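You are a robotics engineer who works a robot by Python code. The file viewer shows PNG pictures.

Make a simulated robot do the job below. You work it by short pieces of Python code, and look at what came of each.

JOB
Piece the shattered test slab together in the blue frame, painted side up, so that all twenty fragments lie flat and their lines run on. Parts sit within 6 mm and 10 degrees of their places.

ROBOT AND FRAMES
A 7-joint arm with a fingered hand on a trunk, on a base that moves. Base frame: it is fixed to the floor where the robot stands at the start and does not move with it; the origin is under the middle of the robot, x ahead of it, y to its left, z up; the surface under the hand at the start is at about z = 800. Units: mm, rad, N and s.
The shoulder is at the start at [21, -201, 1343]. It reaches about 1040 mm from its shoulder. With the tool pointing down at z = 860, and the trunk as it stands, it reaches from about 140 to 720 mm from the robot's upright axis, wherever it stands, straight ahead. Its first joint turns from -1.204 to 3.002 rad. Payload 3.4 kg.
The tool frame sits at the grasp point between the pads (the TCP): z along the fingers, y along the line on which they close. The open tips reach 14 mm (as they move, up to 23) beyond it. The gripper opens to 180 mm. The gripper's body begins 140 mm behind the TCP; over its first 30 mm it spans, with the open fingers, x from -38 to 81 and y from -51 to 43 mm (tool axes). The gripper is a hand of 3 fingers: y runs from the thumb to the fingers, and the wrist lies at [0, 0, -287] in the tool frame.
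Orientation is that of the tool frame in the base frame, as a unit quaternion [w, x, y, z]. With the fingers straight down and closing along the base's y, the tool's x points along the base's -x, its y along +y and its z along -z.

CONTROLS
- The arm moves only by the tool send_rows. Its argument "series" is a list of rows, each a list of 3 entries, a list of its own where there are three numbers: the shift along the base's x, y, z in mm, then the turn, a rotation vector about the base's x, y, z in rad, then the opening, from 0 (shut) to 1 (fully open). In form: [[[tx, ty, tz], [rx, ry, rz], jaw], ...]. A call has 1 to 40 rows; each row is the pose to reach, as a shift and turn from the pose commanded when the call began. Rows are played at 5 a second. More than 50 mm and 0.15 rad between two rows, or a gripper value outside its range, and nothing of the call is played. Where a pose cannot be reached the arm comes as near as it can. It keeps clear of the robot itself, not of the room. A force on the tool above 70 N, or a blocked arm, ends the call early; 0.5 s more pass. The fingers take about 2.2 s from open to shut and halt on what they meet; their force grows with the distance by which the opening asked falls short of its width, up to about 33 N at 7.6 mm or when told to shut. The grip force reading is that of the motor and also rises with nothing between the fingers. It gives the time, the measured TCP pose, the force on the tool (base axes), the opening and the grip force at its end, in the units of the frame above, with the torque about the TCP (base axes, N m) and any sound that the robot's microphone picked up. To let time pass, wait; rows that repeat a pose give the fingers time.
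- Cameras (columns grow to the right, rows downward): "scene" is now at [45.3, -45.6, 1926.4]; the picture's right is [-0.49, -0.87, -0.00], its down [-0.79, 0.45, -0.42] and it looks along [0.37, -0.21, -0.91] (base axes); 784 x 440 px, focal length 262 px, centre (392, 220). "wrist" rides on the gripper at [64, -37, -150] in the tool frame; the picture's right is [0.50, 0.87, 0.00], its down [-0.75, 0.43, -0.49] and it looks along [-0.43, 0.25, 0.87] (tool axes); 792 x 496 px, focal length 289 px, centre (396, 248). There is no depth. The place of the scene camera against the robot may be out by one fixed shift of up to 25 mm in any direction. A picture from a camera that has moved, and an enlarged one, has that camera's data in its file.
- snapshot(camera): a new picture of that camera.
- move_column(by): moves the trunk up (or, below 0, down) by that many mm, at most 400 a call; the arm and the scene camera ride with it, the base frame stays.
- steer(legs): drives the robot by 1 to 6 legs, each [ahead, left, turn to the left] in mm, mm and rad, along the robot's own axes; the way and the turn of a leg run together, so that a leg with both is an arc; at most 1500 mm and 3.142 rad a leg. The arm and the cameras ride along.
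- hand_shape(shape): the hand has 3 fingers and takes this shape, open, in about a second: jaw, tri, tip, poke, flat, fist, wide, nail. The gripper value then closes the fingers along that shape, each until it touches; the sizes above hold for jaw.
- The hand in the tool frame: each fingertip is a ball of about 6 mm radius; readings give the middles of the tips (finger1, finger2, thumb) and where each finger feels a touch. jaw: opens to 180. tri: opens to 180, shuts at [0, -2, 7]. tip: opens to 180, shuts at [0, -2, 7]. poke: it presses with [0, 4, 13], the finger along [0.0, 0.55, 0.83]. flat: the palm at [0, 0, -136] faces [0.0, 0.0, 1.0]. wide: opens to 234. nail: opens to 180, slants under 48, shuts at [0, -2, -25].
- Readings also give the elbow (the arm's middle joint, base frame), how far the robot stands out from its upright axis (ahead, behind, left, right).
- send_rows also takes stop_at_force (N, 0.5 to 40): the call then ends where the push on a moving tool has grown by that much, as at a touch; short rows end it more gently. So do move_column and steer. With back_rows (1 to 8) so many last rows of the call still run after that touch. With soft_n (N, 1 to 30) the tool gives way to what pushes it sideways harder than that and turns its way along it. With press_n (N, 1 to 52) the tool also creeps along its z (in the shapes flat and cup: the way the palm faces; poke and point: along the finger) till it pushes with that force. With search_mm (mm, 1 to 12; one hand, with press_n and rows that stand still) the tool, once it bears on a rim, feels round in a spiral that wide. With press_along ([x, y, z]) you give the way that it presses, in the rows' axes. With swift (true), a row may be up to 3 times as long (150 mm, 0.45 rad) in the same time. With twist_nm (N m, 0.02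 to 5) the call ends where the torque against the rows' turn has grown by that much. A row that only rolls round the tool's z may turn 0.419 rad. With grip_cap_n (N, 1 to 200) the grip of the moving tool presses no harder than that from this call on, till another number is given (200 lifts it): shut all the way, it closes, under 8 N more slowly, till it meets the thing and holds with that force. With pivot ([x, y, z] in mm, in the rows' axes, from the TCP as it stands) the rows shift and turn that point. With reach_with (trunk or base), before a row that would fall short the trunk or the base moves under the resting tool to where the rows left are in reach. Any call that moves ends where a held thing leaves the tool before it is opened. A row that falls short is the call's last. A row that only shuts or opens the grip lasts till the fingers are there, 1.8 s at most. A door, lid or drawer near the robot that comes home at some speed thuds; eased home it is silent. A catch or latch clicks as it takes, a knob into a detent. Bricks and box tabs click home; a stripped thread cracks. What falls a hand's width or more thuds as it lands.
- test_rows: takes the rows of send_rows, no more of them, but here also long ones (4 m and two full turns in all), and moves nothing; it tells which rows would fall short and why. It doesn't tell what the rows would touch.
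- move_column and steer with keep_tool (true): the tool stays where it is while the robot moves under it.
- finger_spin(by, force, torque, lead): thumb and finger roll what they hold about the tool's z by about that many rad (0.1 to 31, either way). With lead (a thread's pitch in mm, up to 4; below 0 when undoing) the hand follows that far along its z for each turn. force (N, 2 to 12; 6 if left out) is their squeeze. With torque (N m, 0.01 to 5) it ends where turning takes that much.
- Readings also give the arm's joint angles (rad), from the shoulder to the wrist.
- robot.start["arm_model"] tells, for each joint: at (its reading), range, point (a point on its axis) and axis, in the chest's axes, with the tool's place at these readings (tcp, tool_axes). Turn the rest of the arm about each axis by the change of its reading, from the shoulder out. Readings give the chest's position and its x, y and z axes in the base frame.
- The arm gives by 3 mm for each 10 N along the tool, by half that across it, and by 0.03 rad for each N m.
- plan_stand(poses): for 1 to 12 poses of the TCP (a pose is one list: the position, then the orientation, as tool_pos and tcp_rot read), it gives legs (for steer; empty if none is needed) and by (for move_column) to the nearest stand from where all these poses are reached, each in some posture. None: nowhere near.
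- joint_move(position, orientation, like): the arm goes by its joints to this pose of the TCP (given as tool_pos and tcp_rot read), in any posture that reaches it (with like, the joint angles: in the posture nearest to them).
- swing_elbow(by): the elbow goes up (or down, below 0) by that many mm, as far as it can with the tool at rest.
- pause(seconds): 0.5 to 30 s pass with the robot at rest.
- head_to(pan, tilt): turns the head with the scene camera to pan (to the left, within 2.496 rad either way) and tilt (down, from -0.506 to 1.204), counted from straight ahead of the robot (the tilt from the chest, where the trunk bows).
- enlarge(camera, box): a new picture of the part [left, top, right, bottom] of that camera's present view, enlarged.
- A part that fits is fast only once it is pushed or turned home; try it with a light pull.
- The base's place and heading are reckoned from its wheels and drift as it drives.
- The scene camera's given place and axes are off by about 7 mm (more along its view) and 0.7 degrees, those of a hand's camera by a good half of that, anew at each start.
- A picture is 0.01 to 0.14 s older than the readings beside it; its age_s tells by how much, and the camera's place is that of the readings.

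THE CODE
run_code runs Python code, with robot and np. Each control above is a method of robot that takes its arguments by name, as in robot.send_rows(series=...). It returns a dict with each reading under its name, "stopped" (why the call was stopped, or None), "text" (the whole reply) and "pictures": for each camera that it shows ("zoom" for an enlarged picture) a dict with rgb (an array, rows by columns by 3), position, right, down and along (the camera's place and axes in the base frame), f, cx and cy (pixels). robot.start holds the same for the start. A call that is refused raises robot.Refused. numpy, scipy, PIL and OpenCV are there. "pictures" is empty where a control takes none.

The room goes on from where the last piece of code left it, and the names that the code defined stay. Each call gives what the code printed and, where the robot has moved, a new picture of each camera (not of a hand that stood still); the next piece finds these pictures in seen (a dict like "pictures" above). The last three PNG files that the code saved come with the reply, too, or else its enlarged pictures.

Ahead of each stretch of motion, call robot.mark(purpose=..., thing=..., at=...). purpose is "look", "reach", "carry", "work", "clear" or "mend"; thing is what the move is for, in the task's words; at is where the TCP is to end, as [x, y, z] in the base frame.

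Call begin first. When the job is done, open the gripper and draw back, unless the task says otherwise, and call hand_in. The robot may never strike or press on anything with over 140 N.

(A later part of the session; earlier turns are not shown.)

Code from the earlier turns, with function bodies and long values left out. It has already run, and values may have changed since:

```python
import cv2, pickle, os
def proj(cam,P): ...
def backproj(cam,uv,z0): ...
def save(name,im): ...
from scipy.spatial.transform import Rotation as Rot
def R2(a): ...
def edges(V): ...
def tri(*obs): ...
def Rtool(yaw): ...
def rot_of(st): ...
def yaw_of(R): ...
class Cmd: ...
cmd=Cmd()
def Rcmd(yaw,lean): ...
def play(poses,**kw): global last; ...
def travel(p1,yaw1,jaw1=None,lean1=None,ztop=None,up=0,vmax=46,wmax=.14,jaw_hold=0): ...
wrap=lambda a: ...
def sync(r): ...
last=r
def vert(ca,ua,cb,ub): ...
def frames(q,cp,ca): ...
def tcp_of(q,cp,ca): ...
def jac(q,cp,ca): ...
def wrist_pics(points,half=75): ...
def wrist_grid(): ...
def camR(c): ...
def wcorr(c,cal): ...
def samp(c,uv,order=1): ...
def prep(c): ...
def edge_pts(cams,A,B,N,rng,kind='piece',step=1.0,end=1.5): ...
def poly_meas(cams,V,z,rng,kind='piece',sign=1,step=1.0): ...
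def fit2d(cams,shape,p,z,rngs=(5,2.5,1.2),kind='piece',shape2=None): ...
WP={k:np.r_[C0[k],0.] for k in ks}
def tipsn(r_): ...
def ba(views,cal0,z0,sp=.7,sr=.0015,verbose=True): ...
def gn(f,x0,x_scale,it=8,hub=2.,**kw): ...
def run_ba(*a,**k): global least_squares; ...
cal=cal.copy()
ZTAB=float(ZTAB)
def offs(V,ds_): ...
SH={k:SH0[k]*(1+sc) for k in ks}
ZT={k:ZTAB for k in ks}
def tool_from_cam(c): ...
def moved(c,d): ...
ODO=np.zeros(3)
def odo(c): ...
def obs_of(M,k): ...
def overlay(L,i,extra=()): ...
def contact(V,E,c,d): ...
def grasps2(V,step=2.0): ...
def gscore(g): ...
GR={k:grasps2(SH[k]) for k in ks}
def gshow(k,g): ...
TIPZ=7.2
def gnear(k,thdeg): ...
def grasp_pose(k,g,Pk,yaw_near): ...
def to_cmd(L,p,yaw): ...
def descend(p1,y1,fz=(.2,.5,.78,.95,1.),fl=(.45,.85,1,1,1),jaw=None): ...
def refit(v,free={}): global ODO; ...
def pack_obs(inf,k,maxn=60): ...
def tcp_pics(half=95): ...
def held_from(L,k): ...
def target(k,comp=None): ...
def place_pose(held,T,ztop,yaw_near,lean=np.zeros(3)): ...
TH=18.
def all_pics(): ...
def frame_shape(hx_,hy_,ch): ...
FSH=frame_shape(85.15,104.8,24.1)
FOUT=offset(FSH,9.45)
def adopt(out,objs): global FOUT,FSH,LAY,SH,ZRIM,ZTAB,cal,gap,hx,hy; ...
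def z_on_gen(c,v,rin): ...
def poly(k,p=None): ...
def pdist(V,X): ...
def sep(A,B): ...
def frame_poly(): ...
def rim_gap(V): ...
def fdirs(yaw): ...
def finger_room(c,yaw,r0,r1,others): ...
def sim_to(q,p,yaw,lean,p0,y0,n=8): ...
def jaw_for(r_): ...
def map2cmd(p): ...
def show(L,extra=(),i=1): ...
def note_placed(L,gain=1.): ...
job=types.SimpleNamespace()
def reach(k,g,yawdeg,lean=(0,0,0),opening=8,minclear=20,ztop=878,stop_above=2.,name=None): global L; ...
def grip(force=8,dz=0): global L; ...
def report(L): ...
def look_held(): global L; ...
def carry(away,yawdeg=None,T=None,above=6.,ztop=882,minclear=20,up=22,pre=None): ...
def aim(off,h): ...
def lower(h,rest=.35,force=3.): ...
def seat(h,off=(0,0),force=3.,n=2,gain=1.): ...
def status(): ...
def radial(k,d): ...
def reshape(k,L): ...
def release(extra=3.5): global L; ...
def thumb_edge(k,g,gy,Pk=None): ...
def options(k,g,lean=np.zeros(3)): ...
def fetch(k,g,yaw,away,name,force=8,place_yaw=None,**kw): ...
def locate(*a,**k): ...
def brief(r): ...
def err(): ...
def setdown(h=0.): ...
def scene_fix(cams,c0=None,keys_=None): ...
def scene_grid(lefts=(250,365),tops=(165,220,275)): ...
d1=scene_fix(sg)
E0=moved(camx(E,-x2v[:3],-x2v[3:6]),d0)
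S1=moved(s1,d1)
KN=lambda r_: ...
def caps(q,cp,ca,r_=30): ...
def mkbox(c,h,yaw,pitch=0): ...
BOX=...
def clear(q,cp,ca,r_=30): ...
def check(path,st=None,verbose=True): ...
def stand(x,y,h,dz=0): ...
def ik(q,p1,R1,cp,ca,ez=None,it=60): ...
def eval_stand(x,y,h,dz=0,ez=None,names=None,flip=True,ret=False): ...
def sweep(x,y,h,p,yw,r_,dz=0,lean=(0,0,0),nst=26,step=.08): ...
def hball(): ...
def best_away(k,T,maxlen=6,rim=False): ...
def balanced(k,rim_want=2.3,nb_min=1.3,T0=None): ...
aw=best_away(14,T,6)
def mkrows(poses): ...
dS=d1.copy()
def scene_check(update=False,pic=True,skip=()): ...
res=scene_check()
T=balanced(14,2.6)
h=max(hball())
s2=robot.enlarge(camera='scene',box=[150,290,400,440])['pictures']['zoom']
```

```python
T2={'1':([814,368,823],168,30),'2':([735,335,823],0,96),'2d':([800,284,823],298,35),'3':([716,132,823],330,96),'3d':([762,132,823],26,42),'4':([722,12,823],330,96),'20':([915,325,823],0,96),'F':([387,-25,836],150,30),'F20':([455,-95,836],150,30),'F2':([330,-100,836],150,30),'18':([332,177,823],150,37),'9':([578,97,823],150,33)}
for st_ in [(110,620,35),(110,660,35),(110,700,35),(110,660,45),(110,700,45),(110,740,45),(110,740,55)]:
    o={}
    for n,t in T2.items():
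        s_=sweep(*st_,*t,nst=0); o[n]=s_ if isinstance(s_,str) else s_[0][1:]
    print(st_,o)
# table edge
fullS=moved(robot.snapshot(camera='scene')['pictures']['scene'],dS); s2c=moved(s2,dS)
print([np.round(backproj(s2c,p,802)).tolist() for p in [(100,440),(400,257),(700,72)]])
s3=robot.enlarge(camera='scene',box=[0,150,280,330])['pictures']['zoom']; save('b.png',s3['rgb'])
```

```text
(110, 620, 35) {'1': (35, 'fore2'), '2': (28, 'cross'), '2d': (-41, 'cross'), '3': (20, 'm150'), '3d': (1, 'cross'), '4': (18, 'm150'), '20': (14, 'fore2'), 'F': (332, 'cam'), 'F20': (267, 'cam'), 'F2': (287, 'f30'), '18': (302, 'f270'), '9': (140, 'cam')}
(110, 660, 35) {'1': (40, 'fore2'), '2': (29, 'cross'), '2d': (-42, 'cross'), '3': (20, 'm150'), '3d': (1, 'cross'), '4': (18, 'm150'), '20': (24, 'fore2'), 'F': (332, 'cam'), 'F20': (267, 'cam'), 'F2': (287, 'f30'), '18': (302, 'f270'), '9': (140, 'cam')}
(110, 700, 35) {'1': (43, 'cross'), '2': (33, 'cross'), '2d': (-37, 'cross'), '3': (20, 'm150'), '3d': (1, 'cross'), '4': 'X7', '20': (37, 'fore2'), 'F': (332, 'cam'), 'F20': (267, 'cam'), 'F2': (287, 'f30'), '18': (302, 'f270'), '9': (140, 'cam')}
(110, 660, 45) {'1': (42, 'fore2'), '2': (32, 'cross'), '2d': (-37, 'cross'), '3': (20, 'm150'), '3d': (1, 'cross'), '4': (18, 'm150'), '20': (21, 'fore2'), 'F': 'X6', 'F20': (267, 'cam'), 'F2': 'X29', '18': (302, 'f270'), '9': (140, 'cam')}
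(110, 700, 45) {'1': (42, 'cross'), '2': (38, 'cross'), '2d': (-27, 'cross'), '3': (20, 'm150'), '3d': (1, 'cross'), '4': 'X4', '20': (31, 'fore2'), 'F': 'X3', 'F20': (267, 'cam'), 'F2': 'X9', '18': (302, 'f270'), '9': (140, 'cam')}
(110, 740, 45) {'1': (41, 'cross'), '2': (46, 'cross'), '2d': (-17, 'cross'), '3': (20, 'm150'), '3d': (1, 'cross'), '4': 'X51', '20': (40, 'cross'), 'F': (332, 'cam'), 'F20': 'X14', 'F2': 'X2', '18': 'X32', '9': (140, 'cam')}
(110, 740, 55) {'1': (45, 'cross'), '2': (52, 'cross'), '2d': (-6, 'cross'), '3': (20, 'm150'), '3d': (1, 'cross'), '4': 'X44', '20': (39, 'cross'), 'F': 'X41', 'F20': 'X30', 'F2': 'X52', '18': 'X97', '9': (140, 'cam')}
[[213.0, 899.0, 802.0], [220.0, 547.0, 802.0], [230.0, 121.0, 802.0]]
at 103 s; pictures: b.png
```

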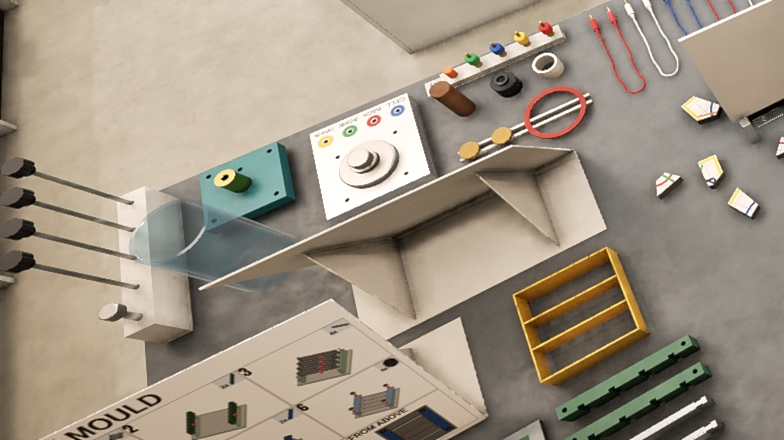

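```python
mid=np.array([620,250,900.]); path=travel(mid,np.radians(140),jaw_for(21.4+8),up=24,ztop=890); m,ok=check(path); assert ok and m>40
# simulate the drive with the tool kept
q=np.array(last['joint angles']); cp,ca=np.array(last['chest position']),np.array(last['chest axes'])
for p,y,ln,j in path: q,er,el=ik(q,p,Rcmd(y,ln).as_matrix(),cp,ca)
for x,y,h in [(65+41*f,174+496*f,0) for f in np.arange(1,11)/10]+[(106,670,35*f) for f in np.arange(1,8)/7]:
    cp,ca=stand(x,y,np.radians(h)); q,er,el=ik(q,mid,Rtool(np.radians(140)).as_matrix(),cp,ca); cl=clear(q,cp,ca); b=min(cl,key=cl.get)
print(np.round(q,2),er,np.round(el),b,cl[b])
robot.mark(purpose='reach',thing='ring fragment with the green line, far left',at=np.r_[WP[1][:2],824].tolist())
r=play(path)
r=robot.steer(legs=[[41,496,0],[0,0,float(np.radians(35))]],keep_tool=True); last=r; print(r['text'])
```

```text
check 17 rows {} q7 0.11..2.09 ikerr 0.1 | every row is in reach
[ 0.98  1.99 -1.71  1.7  -1.37  0.87 -0.65] 0.013959376224036582 [ 358.  154. 1410.] panel (87, 'cam')
t 107.2 stop None pos [619.5, 252.3, 902.1] F [-0.2, 0.4, -0.2] gap 46.8 grip 0.0 q7 0.12 elbow [ 455.  -57. 1229.] radii [29.6 30.3 30.1] touch z [] []
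clock: 122.6
tool_pos: [620.4, 251.7, 901.9]
tcp_rot: [-0.001, 0.94, -0.343, -0.001]
force: [0.5, 0.1, 0.2]
moment: [-0.03, 0.0, 0.05]
finger_gap: 46.8
grip_force: 0.1
shape: jaw
fingertips: [[25.5, 15.1, 7.5], [-26.2, 15.3, 6.6], [0.2, -30.1, 7.1]]
joint angles: [0.988, 2.011, -1.709, 1.705, -1.374, 0.88, -0.635]
elbow: [354.1, 156.4, 1415.1]
trunk travel left (down, up): [-450.0, 92.0]
robot x, y, heading: [96.8, 667.0, 0.629]
stands out: [273.0, 293.0, 262.0, 760.0]
chest position: [105.7, 659.8, 1343.9]
chest axes: [[0.8073, 0.5901, -0.0048], [-0.5901, 0.8073, 0.0068], [0.0079, -0.0027, 1.0]]
head pan, tilt: [-0.517, 1.127]
stops so far: 1
at 123 s; pictures: scene, wrist
```

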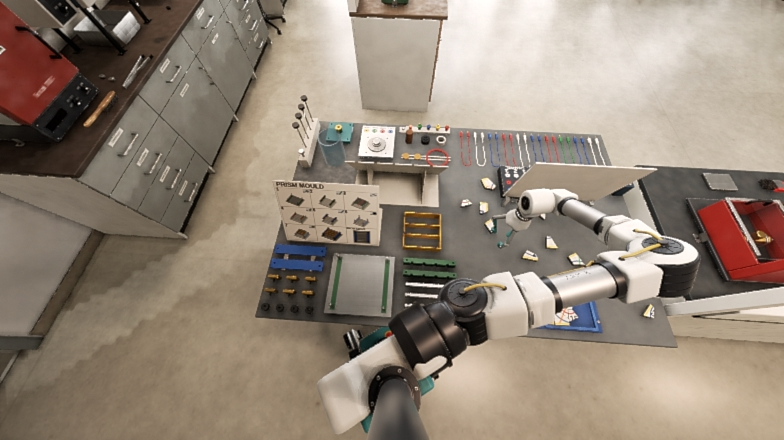

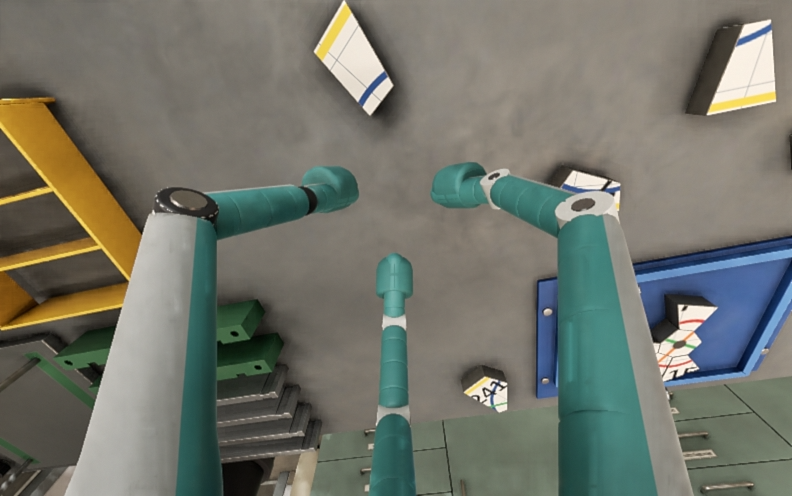

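```python
sync(last)
pics=all_pics(); VERB=True
base=[odo(wcorr(prep(c),cal)) for c in pics]
A=[];B=[]
for j in (5,8,18,'F'):
    p,inf=fit2d(base,SH[j] if j!='F' else FSH,WP[j],ZT[j],(14,9,5,2.5,1.5),'piece' if j!='F' else 'frame',FOUT); print(j,np.round((p-WP[j])*[1,1,57.3],2),inf['n'],inf['rms'])
sg2=[robot.enlarge(camera='scene',box=[l,t,l+130,t+73])['pictures']['zoom'] for l,t in [(445,150),(445,205),(520,215),(540,150),(530,275)]]
save('a.png',np.vstack([sg2[0]['rgb'],sg2[3]['rgb']]))
```

```text
5 [3.45 7.41 0.55] 154 0.14
8 [4.15 4.6  0.18] 158 0.11
18 [1.44 3.56 0.38] 147 0.32
F [3.2  2.93 0.33] 238 0.34
at 123 s; pictures: a.png
```

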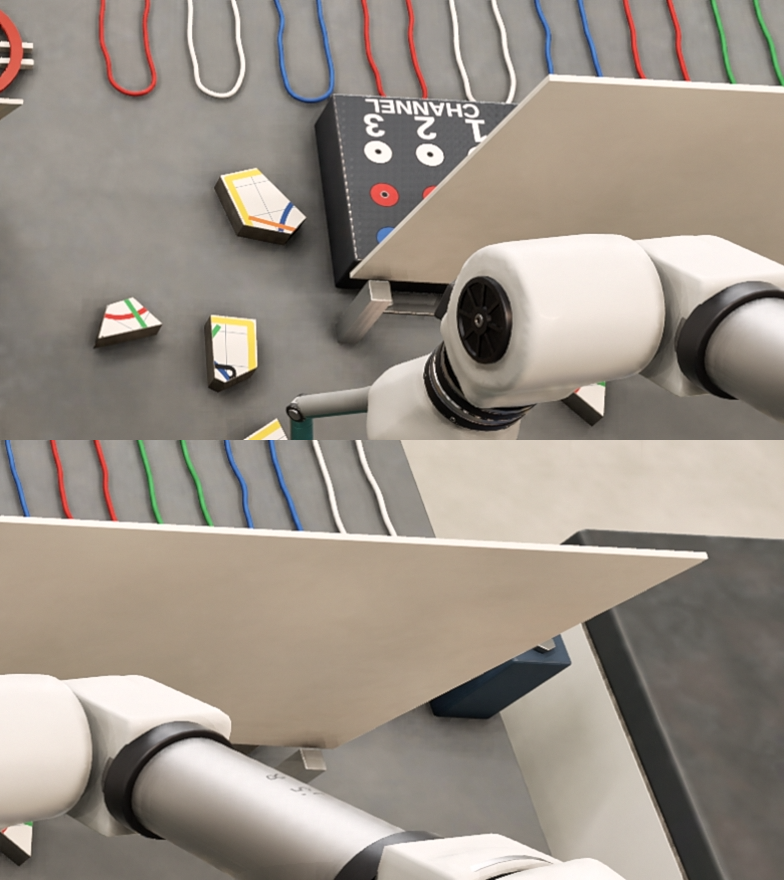

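```python
ODO[:]=[-2.9,-3.3,-.005]
for it in range(2):
    L=locate(pics,sp=4,first=(5,3,1.5),use=[5,8,9,18,'F',13,11])
    tp0,tR0=tool_from_cam(wcorr(pics[0],cal)); ODO[2]=wrap(L['yaw']-yaw_of(Rot.from_matrix(tR0)))*(1 if it==0 else 1); o=np.array([385,-25]); ODO[:2]=L['p'][:2]-o-R2(ODO[2])@(tp0[:2]-o); print(ODO)
VERB=False
sgo=[odo(prep(c)) for c in sg2]
dS2=scene_fix(sgo,c0=np.r_[Rot.from_euler('z',.63).apply(d1[:3]),Rot.from_euler('z',.63).apply(d1[3:])],keys_=[1,2,20,8,10,15,16,9,5])
Z0=moved(sgo[0],dS2); Z3=moved(sgo[3],dS2)
TLc=tri((E0,(166.5,248.5)),(S1,np.array((341,387))/1.7),(Z0,(550,79))); BLc=tri((E0,(281,357)),(S1,np.array((478,594))/1.7),(Z0,(351,277)))
TRc=tri((E0,(533,91)),(S1,np.array((977,104))/1.7),(Z3,(707,558-440))); print(TLc,BLc,TRc)
print('box foot',np.round(backproj(Z0,[(315,126),(336,285)],802)),'top at 840/850',np.round(backproj(Z0,[(334,96),(355,262)],840)),np.round(backproj(Z0,[(334,96)],850)))
print('leg',np.round(backproj(Z0,[(339,343),(357,342)],802)))
print('20',np.round(poly(20),0)); print('2',np.round(poly(2),0)); print('3',np.round(poly(3),0)); print('4',np.round(poly(4),0))
print('flange',np.round(backproj(S1,np.array([(541,605),(709,521),(770,493),(927,416)])/1.7,805)))
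```

```text
cam shift [-1.15 -1.4  -1.27] [-0.8 -0.5 -1.9] tool [618.76 245.19 901.56] tool-cmd [-1.64 -6.51 -0.34] yaw-cmd -0.39 lean-cmd [0.18 0.12 0.  ]
  seen {5: (157, 0.16), 8: (158, 0.11), 9: (68, 0.12), 18: (162, 0.2), 'F': (244, 0.26), 13: (113, 0.27), 11: (120, 0.15)}
[-4.46960229 -4.23515811 -0.00690083]
cam shift [-0.08  0.11 -1.28] [-0.8 -0.5 -0. ] tool [618.76 245.18 901.55] tool-cmd [-1.64 -6.52 -0.35] yaw-cmd -0.39 lean-cmd [0.17 0.12 0.  ]
  seen {5: (157, 0.16), 8: (158, 0.11), 9: (68, 0.12), 18: (160, 0.19), 'F': (243, 0.26), 13: (113, 0.27), 11: (120, 0.15)}
[-4.47873337 -4.24094669 -0.00693558]
scene fix [ 1.04550e+00  1.17138e+01 -2.73792e+01 -1.21000e-02 -1.21000e-02
 -6.00000e-04] [1, 2, 8, 10, 16, 9, 5] rms 0.2
(array([ 797.03103094,  209.87714048, 1161.1423851 ]), np.float64(1.461668104535106)) (array([835.2163219 , 210.76978735, 873.45322102]), np.float64(2.0357799626145203)) (array([ 811.54100372, -203.46190269, 1165.26188012]), np.float64(0.5898648865170396))
box foot [[1029.  200.  802.]
 [ 872.  193.  802.]] top at 840/850 [[1032.  198.  840.]
 [ 870.  193.  840.]] [[1024.  202.  850.]]
leg [[818. 195. 802.]
 [820. 180. 802.]]
20 [[956. 289.]
 [967. 259.]
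 [922. 221.]
 [905. 234.]
 [910. 272.]]
2 [[822. 301.]
 [821. 266.]
 [779. 267.]
 [762. 292.]
 [765. 300.]]
3 [[794. 143.]
 [794. 120.]
 [761. 101.]
 [763. 166.]]
4 [[812.  28.]
 [817.  -4.]
 [765.   6.]
 [792.  35.]]
flange [[ 849.  174.  805.]
 [ 857.   29.  805.]
 [ 858.  -25.  805.]
 [ 864. -170.  805.]]
at 123 s; pictures: none, as the robot has not moved
```

```python
BOX['panel']=mkbox([826.5,3,1018],[3.5,210,149],.035,-np.radians(7.7)); BOX['legL']=mkbox([829,188,838],[12,9,40],.036); BOX['tbox']=mkbox([950,60,822],[82,137,24],.036)
_clear=clear
def clear(q,cp,ca,r_=30):
    R=Rot.from_euler('z',ODO[2]).as_matrix(); o=np.array([385,-25,0]); return _clear(q,R@(np.array(cp)-o)+o+[ODO[0],ODO[1],0],np.array(ca)@R.T,r_)
OFF=np.array([0.,0.,1.5])
gs=[g for g in GR[1] if set(g['es'])=={1,2,3}]
for g in gs[:4]: gshow(1,g)
options(1,gnear(1,80))
```

```text
1 (3, 2, 1) th 78 r 21.4 mg [ 3.2 25.7  5.9] dev [ 1. -2.  2.] c [3.7 0.6] score 6
1 (3, 2, 1) th 80 r 21.4 mg [ 4.1 24.7  4.9] dev [3. 0. 4.] c [3.7 0.6] score 7
1 (3, 2, 1) th 76 r 21.4 mg [ 2.3 26.2  6.9] dev [-1. -4. -0.] c [3.6 0.6] score 9
1 (3, 2, 1) th 82 r 21.5 mg [ 5.  23.8  4. ] dev [5. 2. 6.] c [3.7 0.6] score 10
1 (3, 2, 1) th 80 r 21.4 mg [ 4.1 24.7  4.9] dev [3. 0. 4.] c [3.7 0.6] score 7
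  pick yaw 50 (turn -90) f1,f2,thumb on [2, 3, 1] q7 0.94 ik 0 (15, 'panel', 'cross') | place yaw -100 q7 2.31 (5, 'panel', 'cross')
  pick yaw 170 (turn 30) f1,f2,thumb on [1, 2, 3] q7 -1.16 ik 0 (14, 'panel', 'cross') | place yaw 20 q7 0.25 (5, 'panel', 'cross')
  room at pick [81.7 36.5 43.2] at place [-21.9 -19.4  16.4]
at 123 s; pictures: none, as the robot has not moved
```

```python
VIA=None
def travel(p1,yaw1,jaw1=None,lean1=None,ztop=None,up=0,vmax=46,wmax=.14):
    global VIA
    via=VIA; VIA=None
    p0=cmd.p.copy(); p1=np.array(p1,float); lean1=cmd.lean if lean1 is None else np.array(lean1,float); jaw1=cmd.jaw if jaw1 is None else jaw1
    out=[]
    if up>0:
        for f in ([.3,1.] if up<=30 else [.2,.55,1.]): out.append((p0+[0,0,up*f],cmd.yaw,cmd.lean,cmd.jaw))
        p0=p0+[0,0,up]
    bump=0 if ztop is None else max(0,ztop-(p0[2]+p1[2])/2)
    for n in range(2,60):
        t=np.arange(n+1)/n; a=min(.5,max(.15,1.5/n))
        v=np.minimum(1,np.minimum((t[:-1]+.5/n)/a,(1-t[:-1]-.5/n)/a)); s=np.r_[0,np.cumsum(v)]/v.sum()
        P=p0+s[:,None]*(p1-p0)
        if via is not None:
            u=np.linspace(0,1,200)[:,None]; B=(1-u)**2*p0[:2]+2*u*(1-u)*np.array(via)+u**2*p1[:2]; al=np.r_[0,np.cumsum(np.linalg.norm(np.diff(B,axis=0),axis=1))]
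            P[:,0]=np.interp(s*al[-1],al,B[:,0]); P[:,1]=np.interp(s*al[-1],al,B[:,1])
        P[:,2]+=bump*np.sin(np.pi*t)
        if np.linalg.norm(np.diff(P,axis=0),axis=1).max()<=vmax and np.hypot(abs(yaw1-cmd.yaw),np.linalg.norm(lean1-cmd.lean))*np.diff(s).max()<=wmax: break
    for i in range(1,n+1): out.append((P[i],cmd.yaw+s[i]*(yaw1-cmd.yaw),cmd.lean+s[i]*(lean1-cmd.lean),cmd.jaw+min(1,t[i]*1.25)*(jaw1-cmd.jaw)))
    return out
_travel=travel
def travel(p1,yaw1,*a,**k):
    if cmd.p[2]>885: k['up']=0
    return _travel(p1,yaw1,*a,**k)
VIA=(680,385)
reach(1,gnear(1,78),168,name='ring fragment with the green line, far left',minclear=25)
```

```text
check 10 rows {'panel': (41, 'fore2'), 'stand': (48, 'f270'), 'crate': (74, 'm270')} q7 -1.12..-0.61 ikerr 0.2 | every row is in reach
t 125.7 stop None pos [817.5, 374.6, 824.3] F [-0.1, -0.4, 0.8] gap 46.8 grip 0.0 q7 -1.10 elbow [ 520.  266. 1288.] radii [29.6 30.3 30.1] touch z [] []
  tool-cmd [-1.5 -8.3  1.8] {1: ([0.9, 1.8, -0.3], 119, 0.16)}
to grip [ 0.69  2.83 -2.29] -0.4 deg
at 126 s; pictures: scene, wrist, a.png
```

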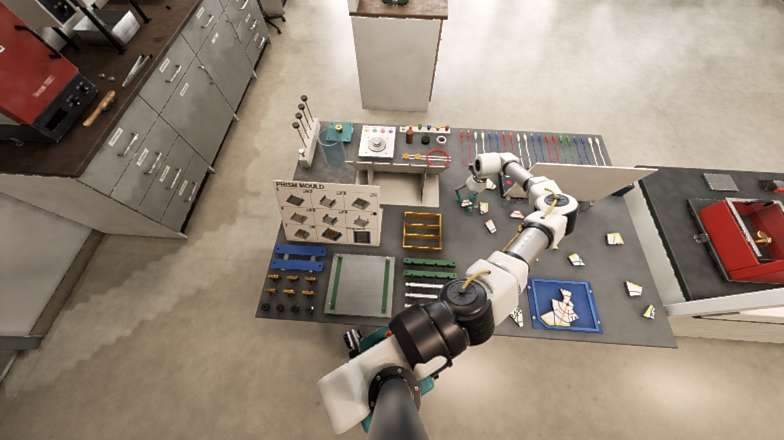

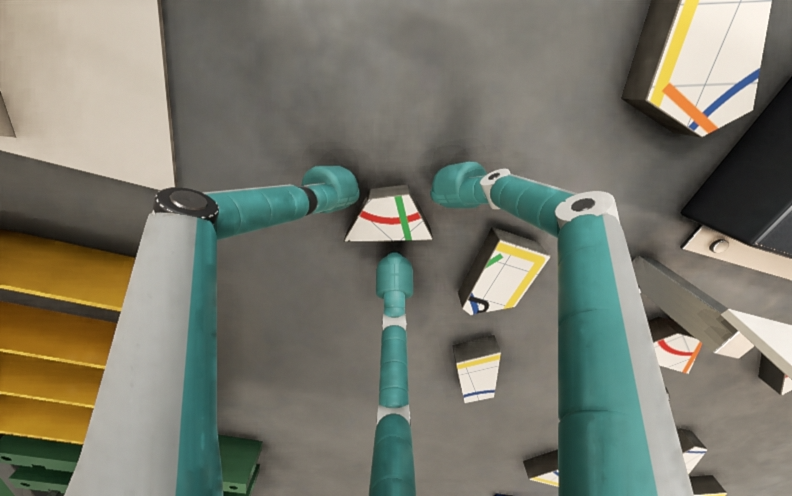

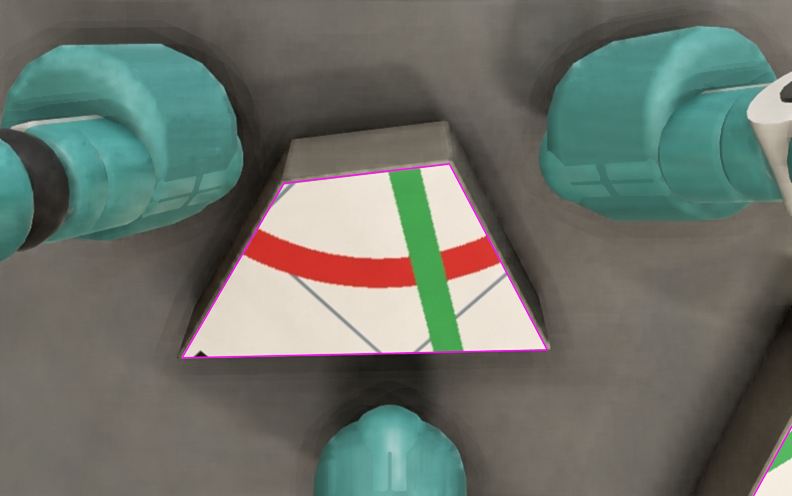

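```python
reshape(1,L)
for j in (2,20,5):
    if j in L['P']: print(j,np.round((L['P'][j]-WP[j])*[1,1,57.3],2)); WP[j]=L['P'][j].copy()
grip()
assert len(last.get('touch',[]))==3 and 2.3<TIPZ-job.held[1][2]<6
T=balanced(1,T0=target(1)); aw=best_away(1,T,6)
VIA=(560,400); carry(aw,18,T=T,minclear=25)
```

```text
reshape 1 [[-0.18, -0.1], [0.02, -0.02], [-0.07, 0.04], [0.13, -0.14]]
2 [ 0.34  0.64 -0.03]
20 [ 1.48  0.49 -0.13]
5 [-0.42  0.15  0.08]
t 127.1 stop None pos [817.2, 377.2, 822.2] F [-0.5, -0.1, -0.1] gap 27.8 grip 5.8 q7 -1.10 elbow [ 522.  266. 1288.] radii [19.7 20.4 19.1] touch z [7.5, 7.5, 6.2] []
  tool-cmd [-1.2 -7.9  1.9] {1: ([-0.5, 0.1, -0.2], 93, 0.1)}
held [-4.18  1.75  3.3 ] depth 3.9
balanced [0.72 0.19 0.03] {11: 1.89, 13: 1.84, 7: 1.5} rim []
away [4.5 4. ] [4.4 3.1 2.3]
check 24 rows {'panel': (44, 'fore2'), 'stand': (59, 'f270')} q7 -1.11..0.48 ikerr 0.3 | every row is in reach
t 131.3 stop stopped in row 19: the held thing left the tool; the commanded pose is now the measured one pos [482.8, 151.6, 878.3] F [0.4, 0.1, 0.4] gap 7.8 grip 0.0 q7 0.39 elbow [ 263.  150. 1459.] radii [ 8.  11.6 11.1] touch z [] []
clock: 131.3
tool_pos: [482.8, 151.6, 878.3]
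tcp_rot: [0.002, -0.493, 0.87, 0.002]
force: [0.4, 0.1, 0.4]
moment: [-0.03, 0.07, 0.01]
finger_gap: 7.8
grip_force: 0.0
shape: jaw
fingertips: [[6.8, 4.2, 6.1], [-10.5, 5.0, 7.6], [0.0, -11.1, 6.6]]
joint angles: [0.972, 2.258, -2.051, 1.778, -1.215, 0.592, 0.394]
elbow: [263.1, 149.7, 1458.8]
joints allow a turn about the tool's z of: [6.109, -3.491]
trunk travel left (down, up): [-450.0, 92.0]
robot x, y, heading: [96.5, 666.8, 0.627]
stands out: [274.0, 293.0, 262.0, 752.0]
chest position: [104.6, 660.5, 1342.2]
chest axes: [[0.8076, 0.5896, -0.006], [-0.5896, 0.8077, 0.0066], [0.0087, -0.0017, 1.0]]
head pan, tilt: [-0.517, 1.127]
stops so far: 1
stopped in row 19: the held thing left the tool; the commanded pose is now the measured one
Traceback (most recent call last):
  File "code73", line 8, in <module>
    VIA=(560,400); carry(aw,18,T=T,minclear=25)
                   ~~~~~^^^^^^^^^^^^^^^^^^^^^^^
  File "code42", line 75, in carry
    look_held()
    ~~~~~~~~~^^
  File "code42", line 66, in look_held
    job.held=L['held']; note_placed(L); report(L); show(L,[(poly(job.k,job.T),L['Z'][job.k])])
             ~^^^^^^^^
KeyError: 'held'
at 131 s; pictures: scene, wrist, a.png
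```

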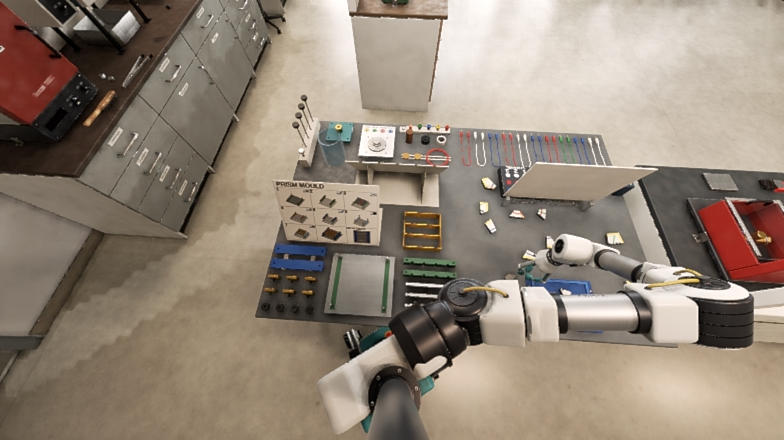

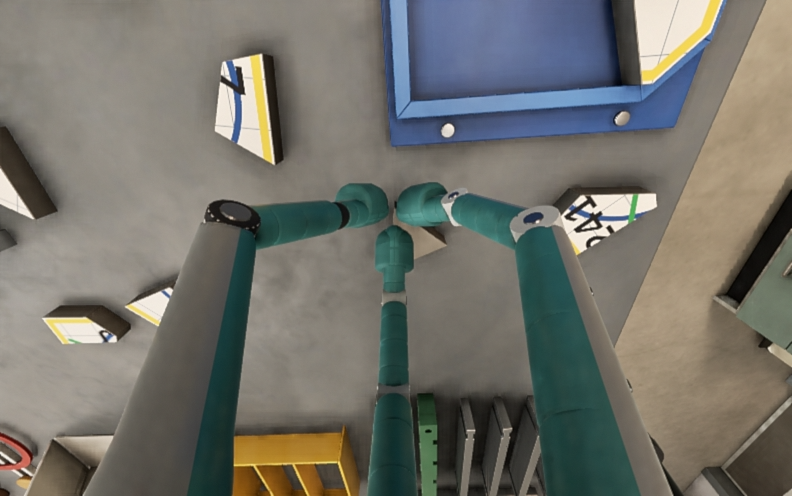

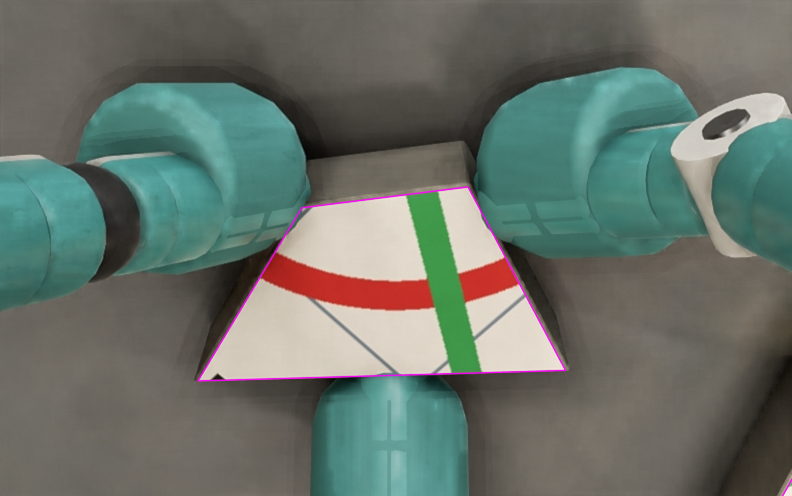

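```python
w=robot.enlarge(camera='wrist',box=[330,170,490,270])['pictures']['zoom']
s=robot.enlarge(camera='scene',box=[470,235,600,308])['pictures']['zoom']
save('a.png',np.vstack([cv2.resize(w['rgb'],(1188,744)),cv2.resize(s['rgb'],(1188,667))]))
```

```text
at 131 s; pictures: a.png
```

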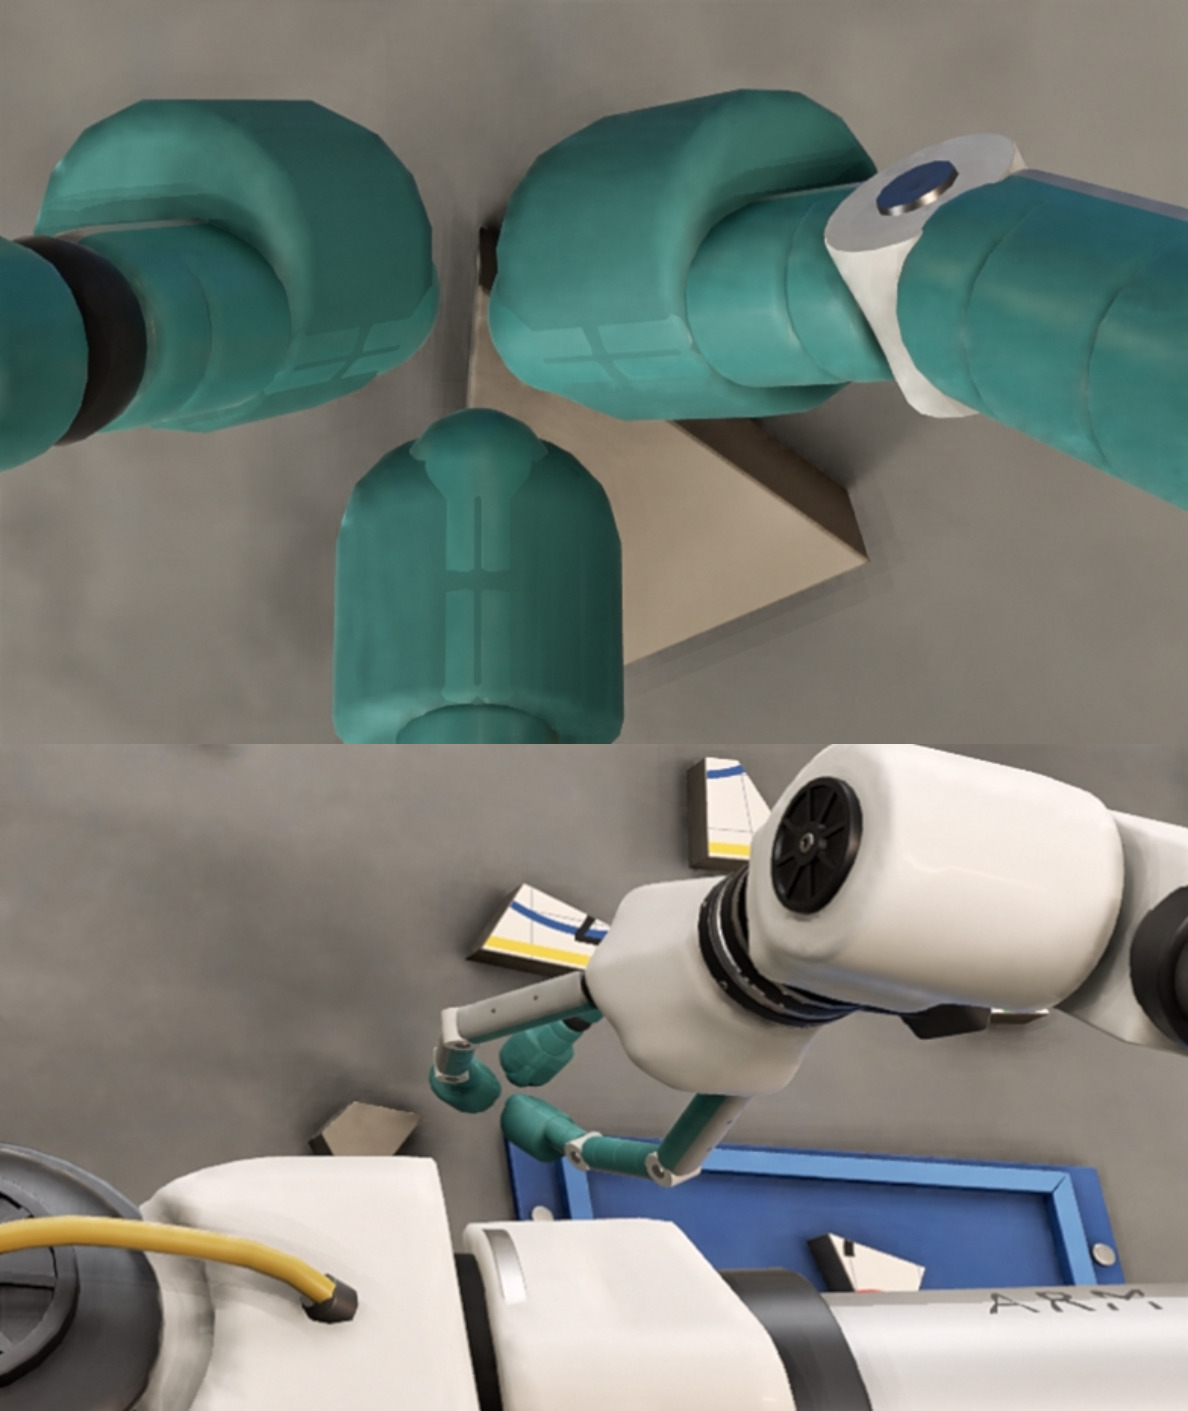

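```python
WPo=WP.pop(1)
L=locate(all_pics(),sp=1.5)
cw=moved(odo(wcorr(w,cal)),L['d'])
pts=backproj(cw,np.array([(868,560),(478,288),(625,665),(468,400)])/1.5,ZTAB)[:,:2]; print(np.round(pts,1),np.linalg.norm(pts[0]-pts[1]))
cs_=moved(odo(prep(s)),dS2); print(np.round(backproj(cs_,np.array([(355,1102-744),(418,1122-744),(320,1131-744)])*784/1188,ZTAB),1))
print(np.round(SH[1],1),[round(e_[4],1) for e_ in edges(SH[1])])
status()
print({j:np.round(WP[j][:2]).tolist() for j in (9,18,5,8)}, L['p'],np.degrees(L['yaw']))
```

```text
tool-cmd [-1.2 -2.4 -0.4] {}
[[440.3 196.1]
 [482.4 163.4]
 [466.9 209.1]
 [483.7 175.9]] 53.31687124183676
[[484.4 194.3 820. ]
 [478.2 166.4 820. ]
 [469.2 211.3 820. ]]
[[  9.7  14.9]
 [ 19.4  -5.3]
 [ -2.3 -27.9]
 [-20.5  21.9]] [np.float64(22.4), np.float64(31.4), np.float64(53.1), np.float64(31.1)]
{11: ([0.9, -0.3], -0.1), 13: ([-0.0, -0.4], 0.2), 7: ([0.6, -0.6], 0.2), 19: ([0.4, -1.2], 1.5), 17: ([1.2, -0.6], -0.2), 6: ([-0.1, 0.8], 0.4), 14: ([0.3, -1.6], 0.7)}
{9: [577.0, 94.0], 18: [325.0, 177.0], 5: [701.0, 257.0], 8: [647.0, -3.0]} [481.58345393 149.15947498 877.91031107] 58.80695585099272
at 131 s; pictures: 798_zoom.png, 799_zoom.png, 800_zoom.png
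```

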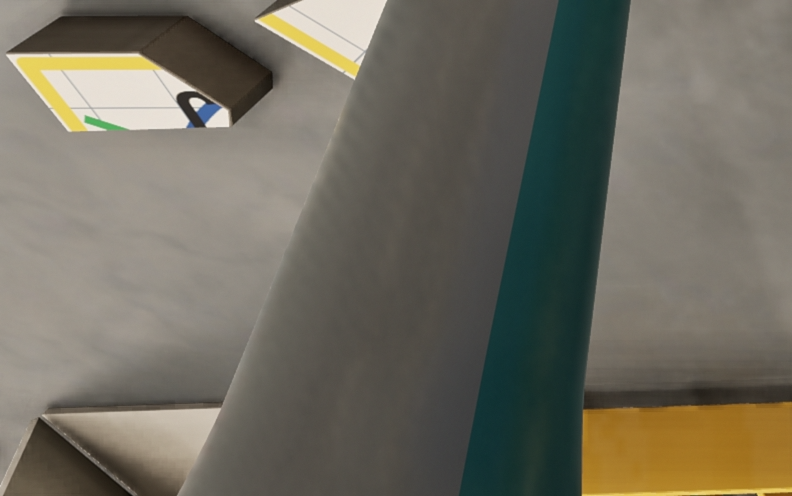

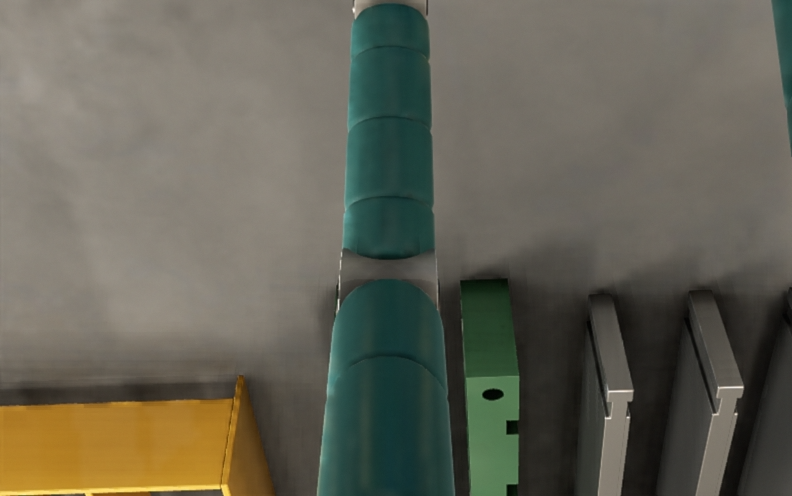

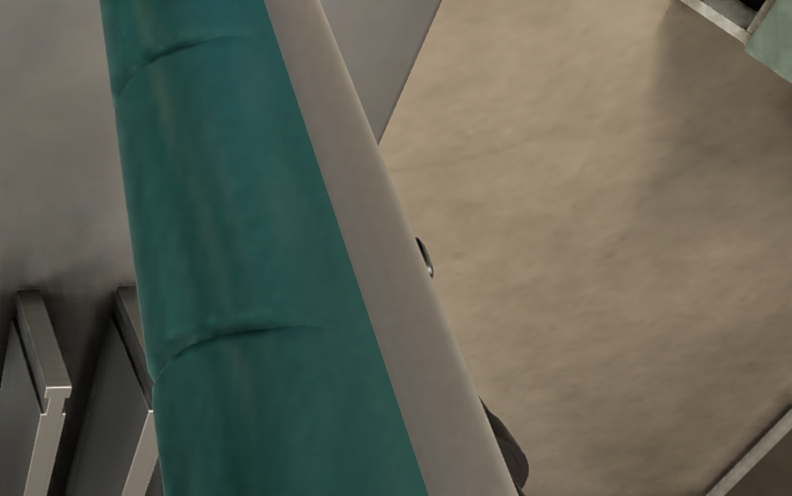

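```python
ZT0=ZTAB-TH
Pm_=(pts[0]+pts[1])/2; u_=np.array([-(pts[1]-pts[0])[1],(pts[1]-pts[0])[0]]); u_/=-np.linalg.norm(u_); v_=np.array([-u_[1],u_[0]]); print(Pm_,u_,v_)
E1=edges(SH[1]); wid=max(-(SH[1]-E1[2][0])@E1[2][3])+.4; print('width',wid)
RF=45.; yawp=np.arctan2(-u_[1],-u_[0])-np.radians(30)
def ball2tcp(x,h,lat=-.7): return np.r_[Pm_+u_*(x+RF)+v_*lat,ZT0+h+TIPZ]
pc,yc=to_cmd(L,ball2tcp(-(wid+6+5),15.5),yawp)
path=travel(pc+[0,0,20],yc,jaw_for(RF),lean1=[0,0,0]); p,y,ln,j=path[-1]; path+=[(pc+[0,0,8],y,ln,j),(pc+[0,0,1.5],y,ln,j),(pc,y,ln,j)]
m,ok=check(path); assert ok and m>20
robot.mark(purpose='mend',thing='fallen ring fragment, to turn it painted side up',at=pc.tolist())
r=play(path)
pics=all_pics(); L=locate(pics,sp=1.5); print(L['p'],ball2tcp(-(wid+11),15.5))
w=robot.enlarge(camera='wrist',box=[300,170,490,290])['pictures']['zoom']; cw=moved(odo(wcorr(w,cal)),L['d']); im=w['rgb'].copy()
for P_ in (np.r_[pts[0],ZTAB],np.r_[pts[1],ZTAB],np.r_[pts[0],ZT0],np.r_[pts[1],ZT0]): uv=proj(cw,P_)[0]; cv2.circle(im,(int(uv[0]),int(uv[1])),3,(255,0,255),1)
save('a.png',im)
```

```text
[461.332849  179.7390526] [-0.6142137  -0.78913974] [ 0.78913974 -0.6142137 ]
width 28.585133806219908
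check 9 rows {} q7 0.44..1.10 ikerr 0.2 | every row is in reach
t 134.4 stop None pos [458.3, 179.0, 824.4] F [-0.9, -0.9, 0.3] gap 78.0 grip 0.0 q7 1.11 elbow [ 324.  156. 1448.] radii [45.3 45.  44.6] touch z [] []
  tool-cmd [ 0.1 -1.3  0.3] {}
[458.56634048 176.84149168 825.37532781] [457.45456616 175.8959161  824.72046287]
at 134 s; pictures: scene, wrist, a.png
```

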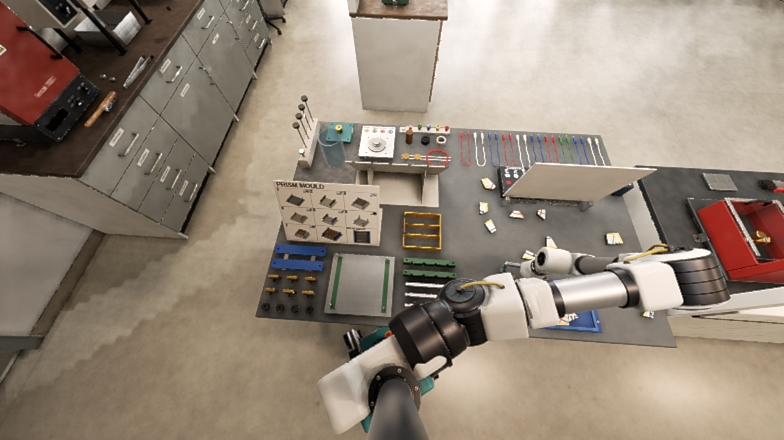

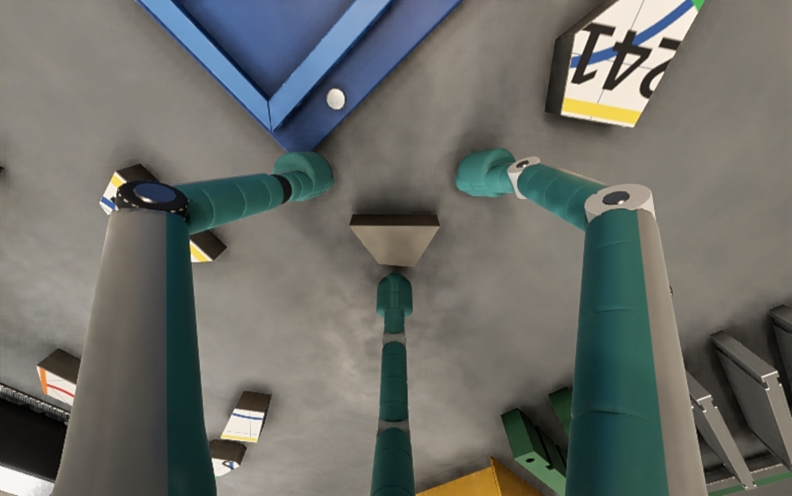

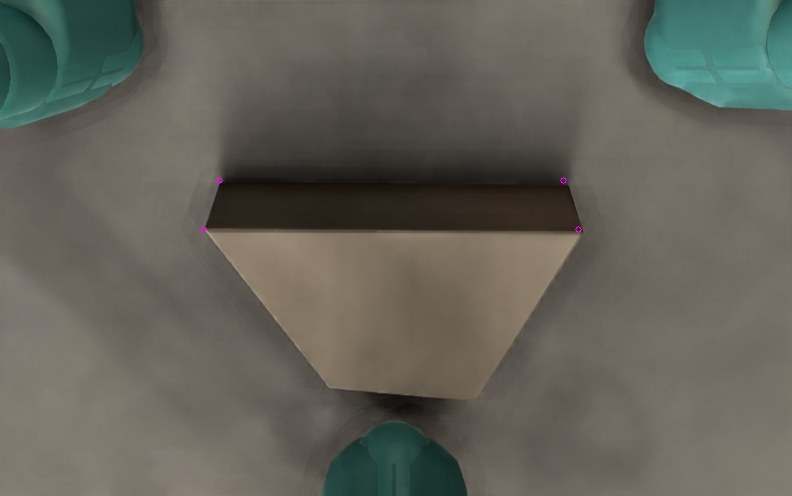

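```python
def arc(w_,h0,phis,bias0=1.,bias1=3.5):
    out=[]
    for ph in np.radians(phis):
        a,b=-(w_+6),h0-6*ph; out.append((a*np.cos(ph)+b*np.sin(ph)+bias0+(bias1-bias0)*ph/np.radians(phis[-1]),-a*np.sin(ph)+b*np.cos(ph)))
    return out
A1=arc(27.6,14.2,[0,8,17,26,35,44,53,62,72]); print(np.round(A1,1))
path=[]
for x,h in A1:
    pc,yc=to_cmd(L,ball2tcp(x,h),L['yaw']); path.append((pc,yc,cmd.lean,cmd.jaw))
path.append((pc+np.r_[-3*u_,3],yc,cmd.lean,cmd.jaw))
r=play(path,stop_at_force=8)
if r['stopped']: sync(r)
L=locate(all_pics(),sp=1.5)
w=robot.enlarge(camera='wrist',box=[300,170,490,290])['pictures']['zoom']; cw=moved(odo(wcorr(w,cal)),L['d']); save('a.png',w['rgb'])
```

```text
[[-32.6  14.2]
 [-30.1  17.9]
 [-26.9  21.7]
 [-23.3  25. ]
 [-19.3  27.9]
 [-15.   30.2]
 [-10.5  32. ]
 [ -5.8  33.3]
 [ -0.5  34. ]]
t 137.2 stop None pos [434.7, 151.3, 846.6] F [0.2, -0.8, 0.7] gap 77.8 grip 0.1 q7 0.95 elbow [ 281.  152. 1460.] radii [45.3 45.  44.6] touch z [] []
  tool-cmd [-0.4 -0.5  0.3] {}
at 137 s; pictures: scene, wrist, a.png
```

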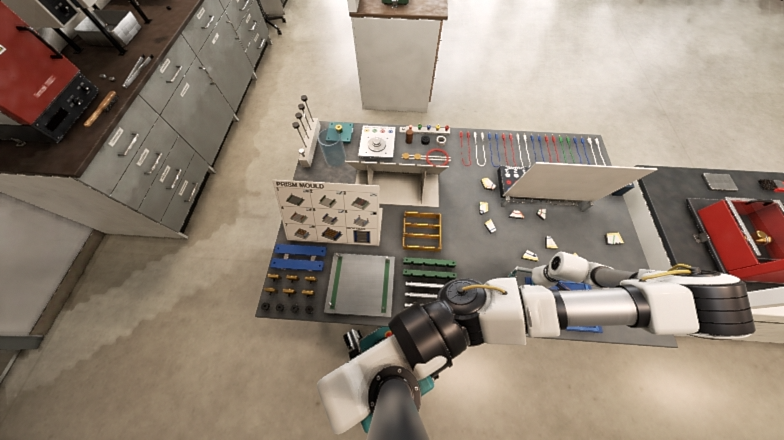

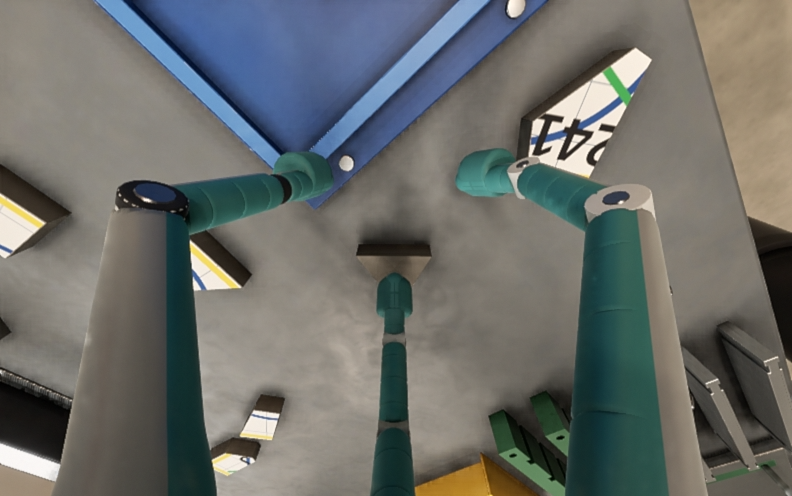

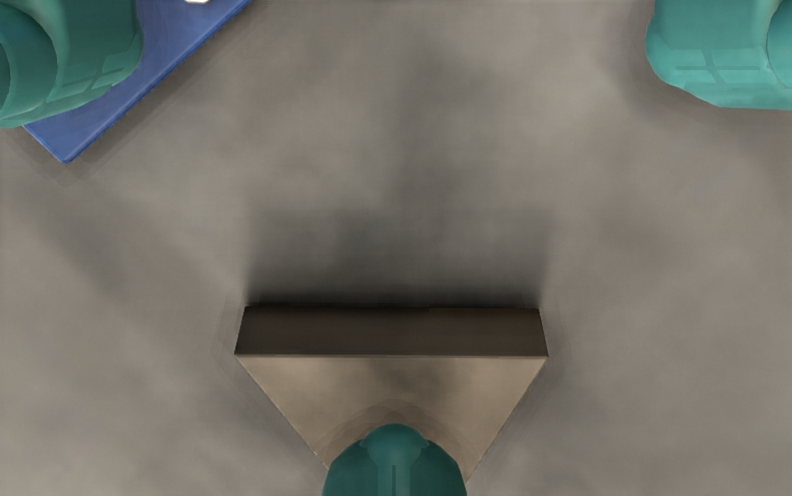

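```python
p2=backproj(cw,np.array([(235,355),(548,356)]),ZTAB)[:,:2]; print(np.round((p2-Pm_)@np.c_[u_,v_],1))
save('a.png',w['rgb'][::2,::2])
```

```text
[[  3.8  26. ]
 [  3.6 -27.5]]
at 137 s; pictures: a.png
```

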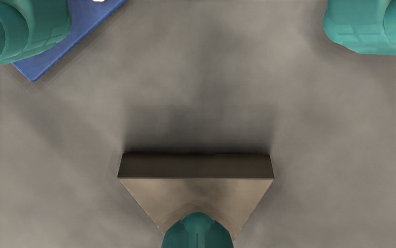

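```python
Pm_=(p2[0]+p2[1])/2
def tipat(x,h,lat=0.): return np.r_[Pm_+u_*(x-RF)+v_*lat,ZT0+h+TIPZ]
yawq=np.arctan2(u_[1],u_[0])%(2*np.pi)-np.radians(150); print(np.degrees(yawq))
pc,yc=to_cmd(L,tipat(-2.5,27.5),yawq)
path=travel(pc,yc,ztop=cmd.p[2]); m,ok=check(path); assert ok and m>20
r=play(path)
def wz(box):
    global L,cw,w
    L=locate(all_pics(),sp=1.5); w=robot.enlarge(camera='wrist',box=box)['pictures']['zoom']; cw=moved(odo(wcorr(w,cal)),L['d']); im=w['rgb'].copy()
    for P_ in [np.r_[Pm_+v_*a,z] for a in (-26.7,26.7) for z in (ZTAB,ZT0)]: uv=proj(cw,P_)[0]; cv2.circle(im,(int(uv[0]),int(uv[1])),3,(255,0,255),1)
    save('a.png',im); b=L['p']+L['R']@tipsn(RF)[0]; print('ball x,lat,h',np.round([(b[:2]-Pm_)@u_,(b[:2]-Pm_)@v_,b[2]-ZT0],2))
wz([370,120,590,258])
```

```text
82.10519123993758
check 9 rows {} q7 0.33..0.93 ikerr 0.3 | every row is in reach
t 139.5 stop None pos [488.2, 217.2, 836.8] F [0.1, -0.6, 0.6] gap 77.8 grip 0.1 q7 0.33 elbow [ 317.  152. 1439.] radii [45.3 45.  44.6] touch z [] []
  tool-cmd [-0.5 -1.9 -0.1] {}
ball x,lat,h [-1.37  0.2  26.91]
at 139 s; pictures: scene, wrist, a.png
```

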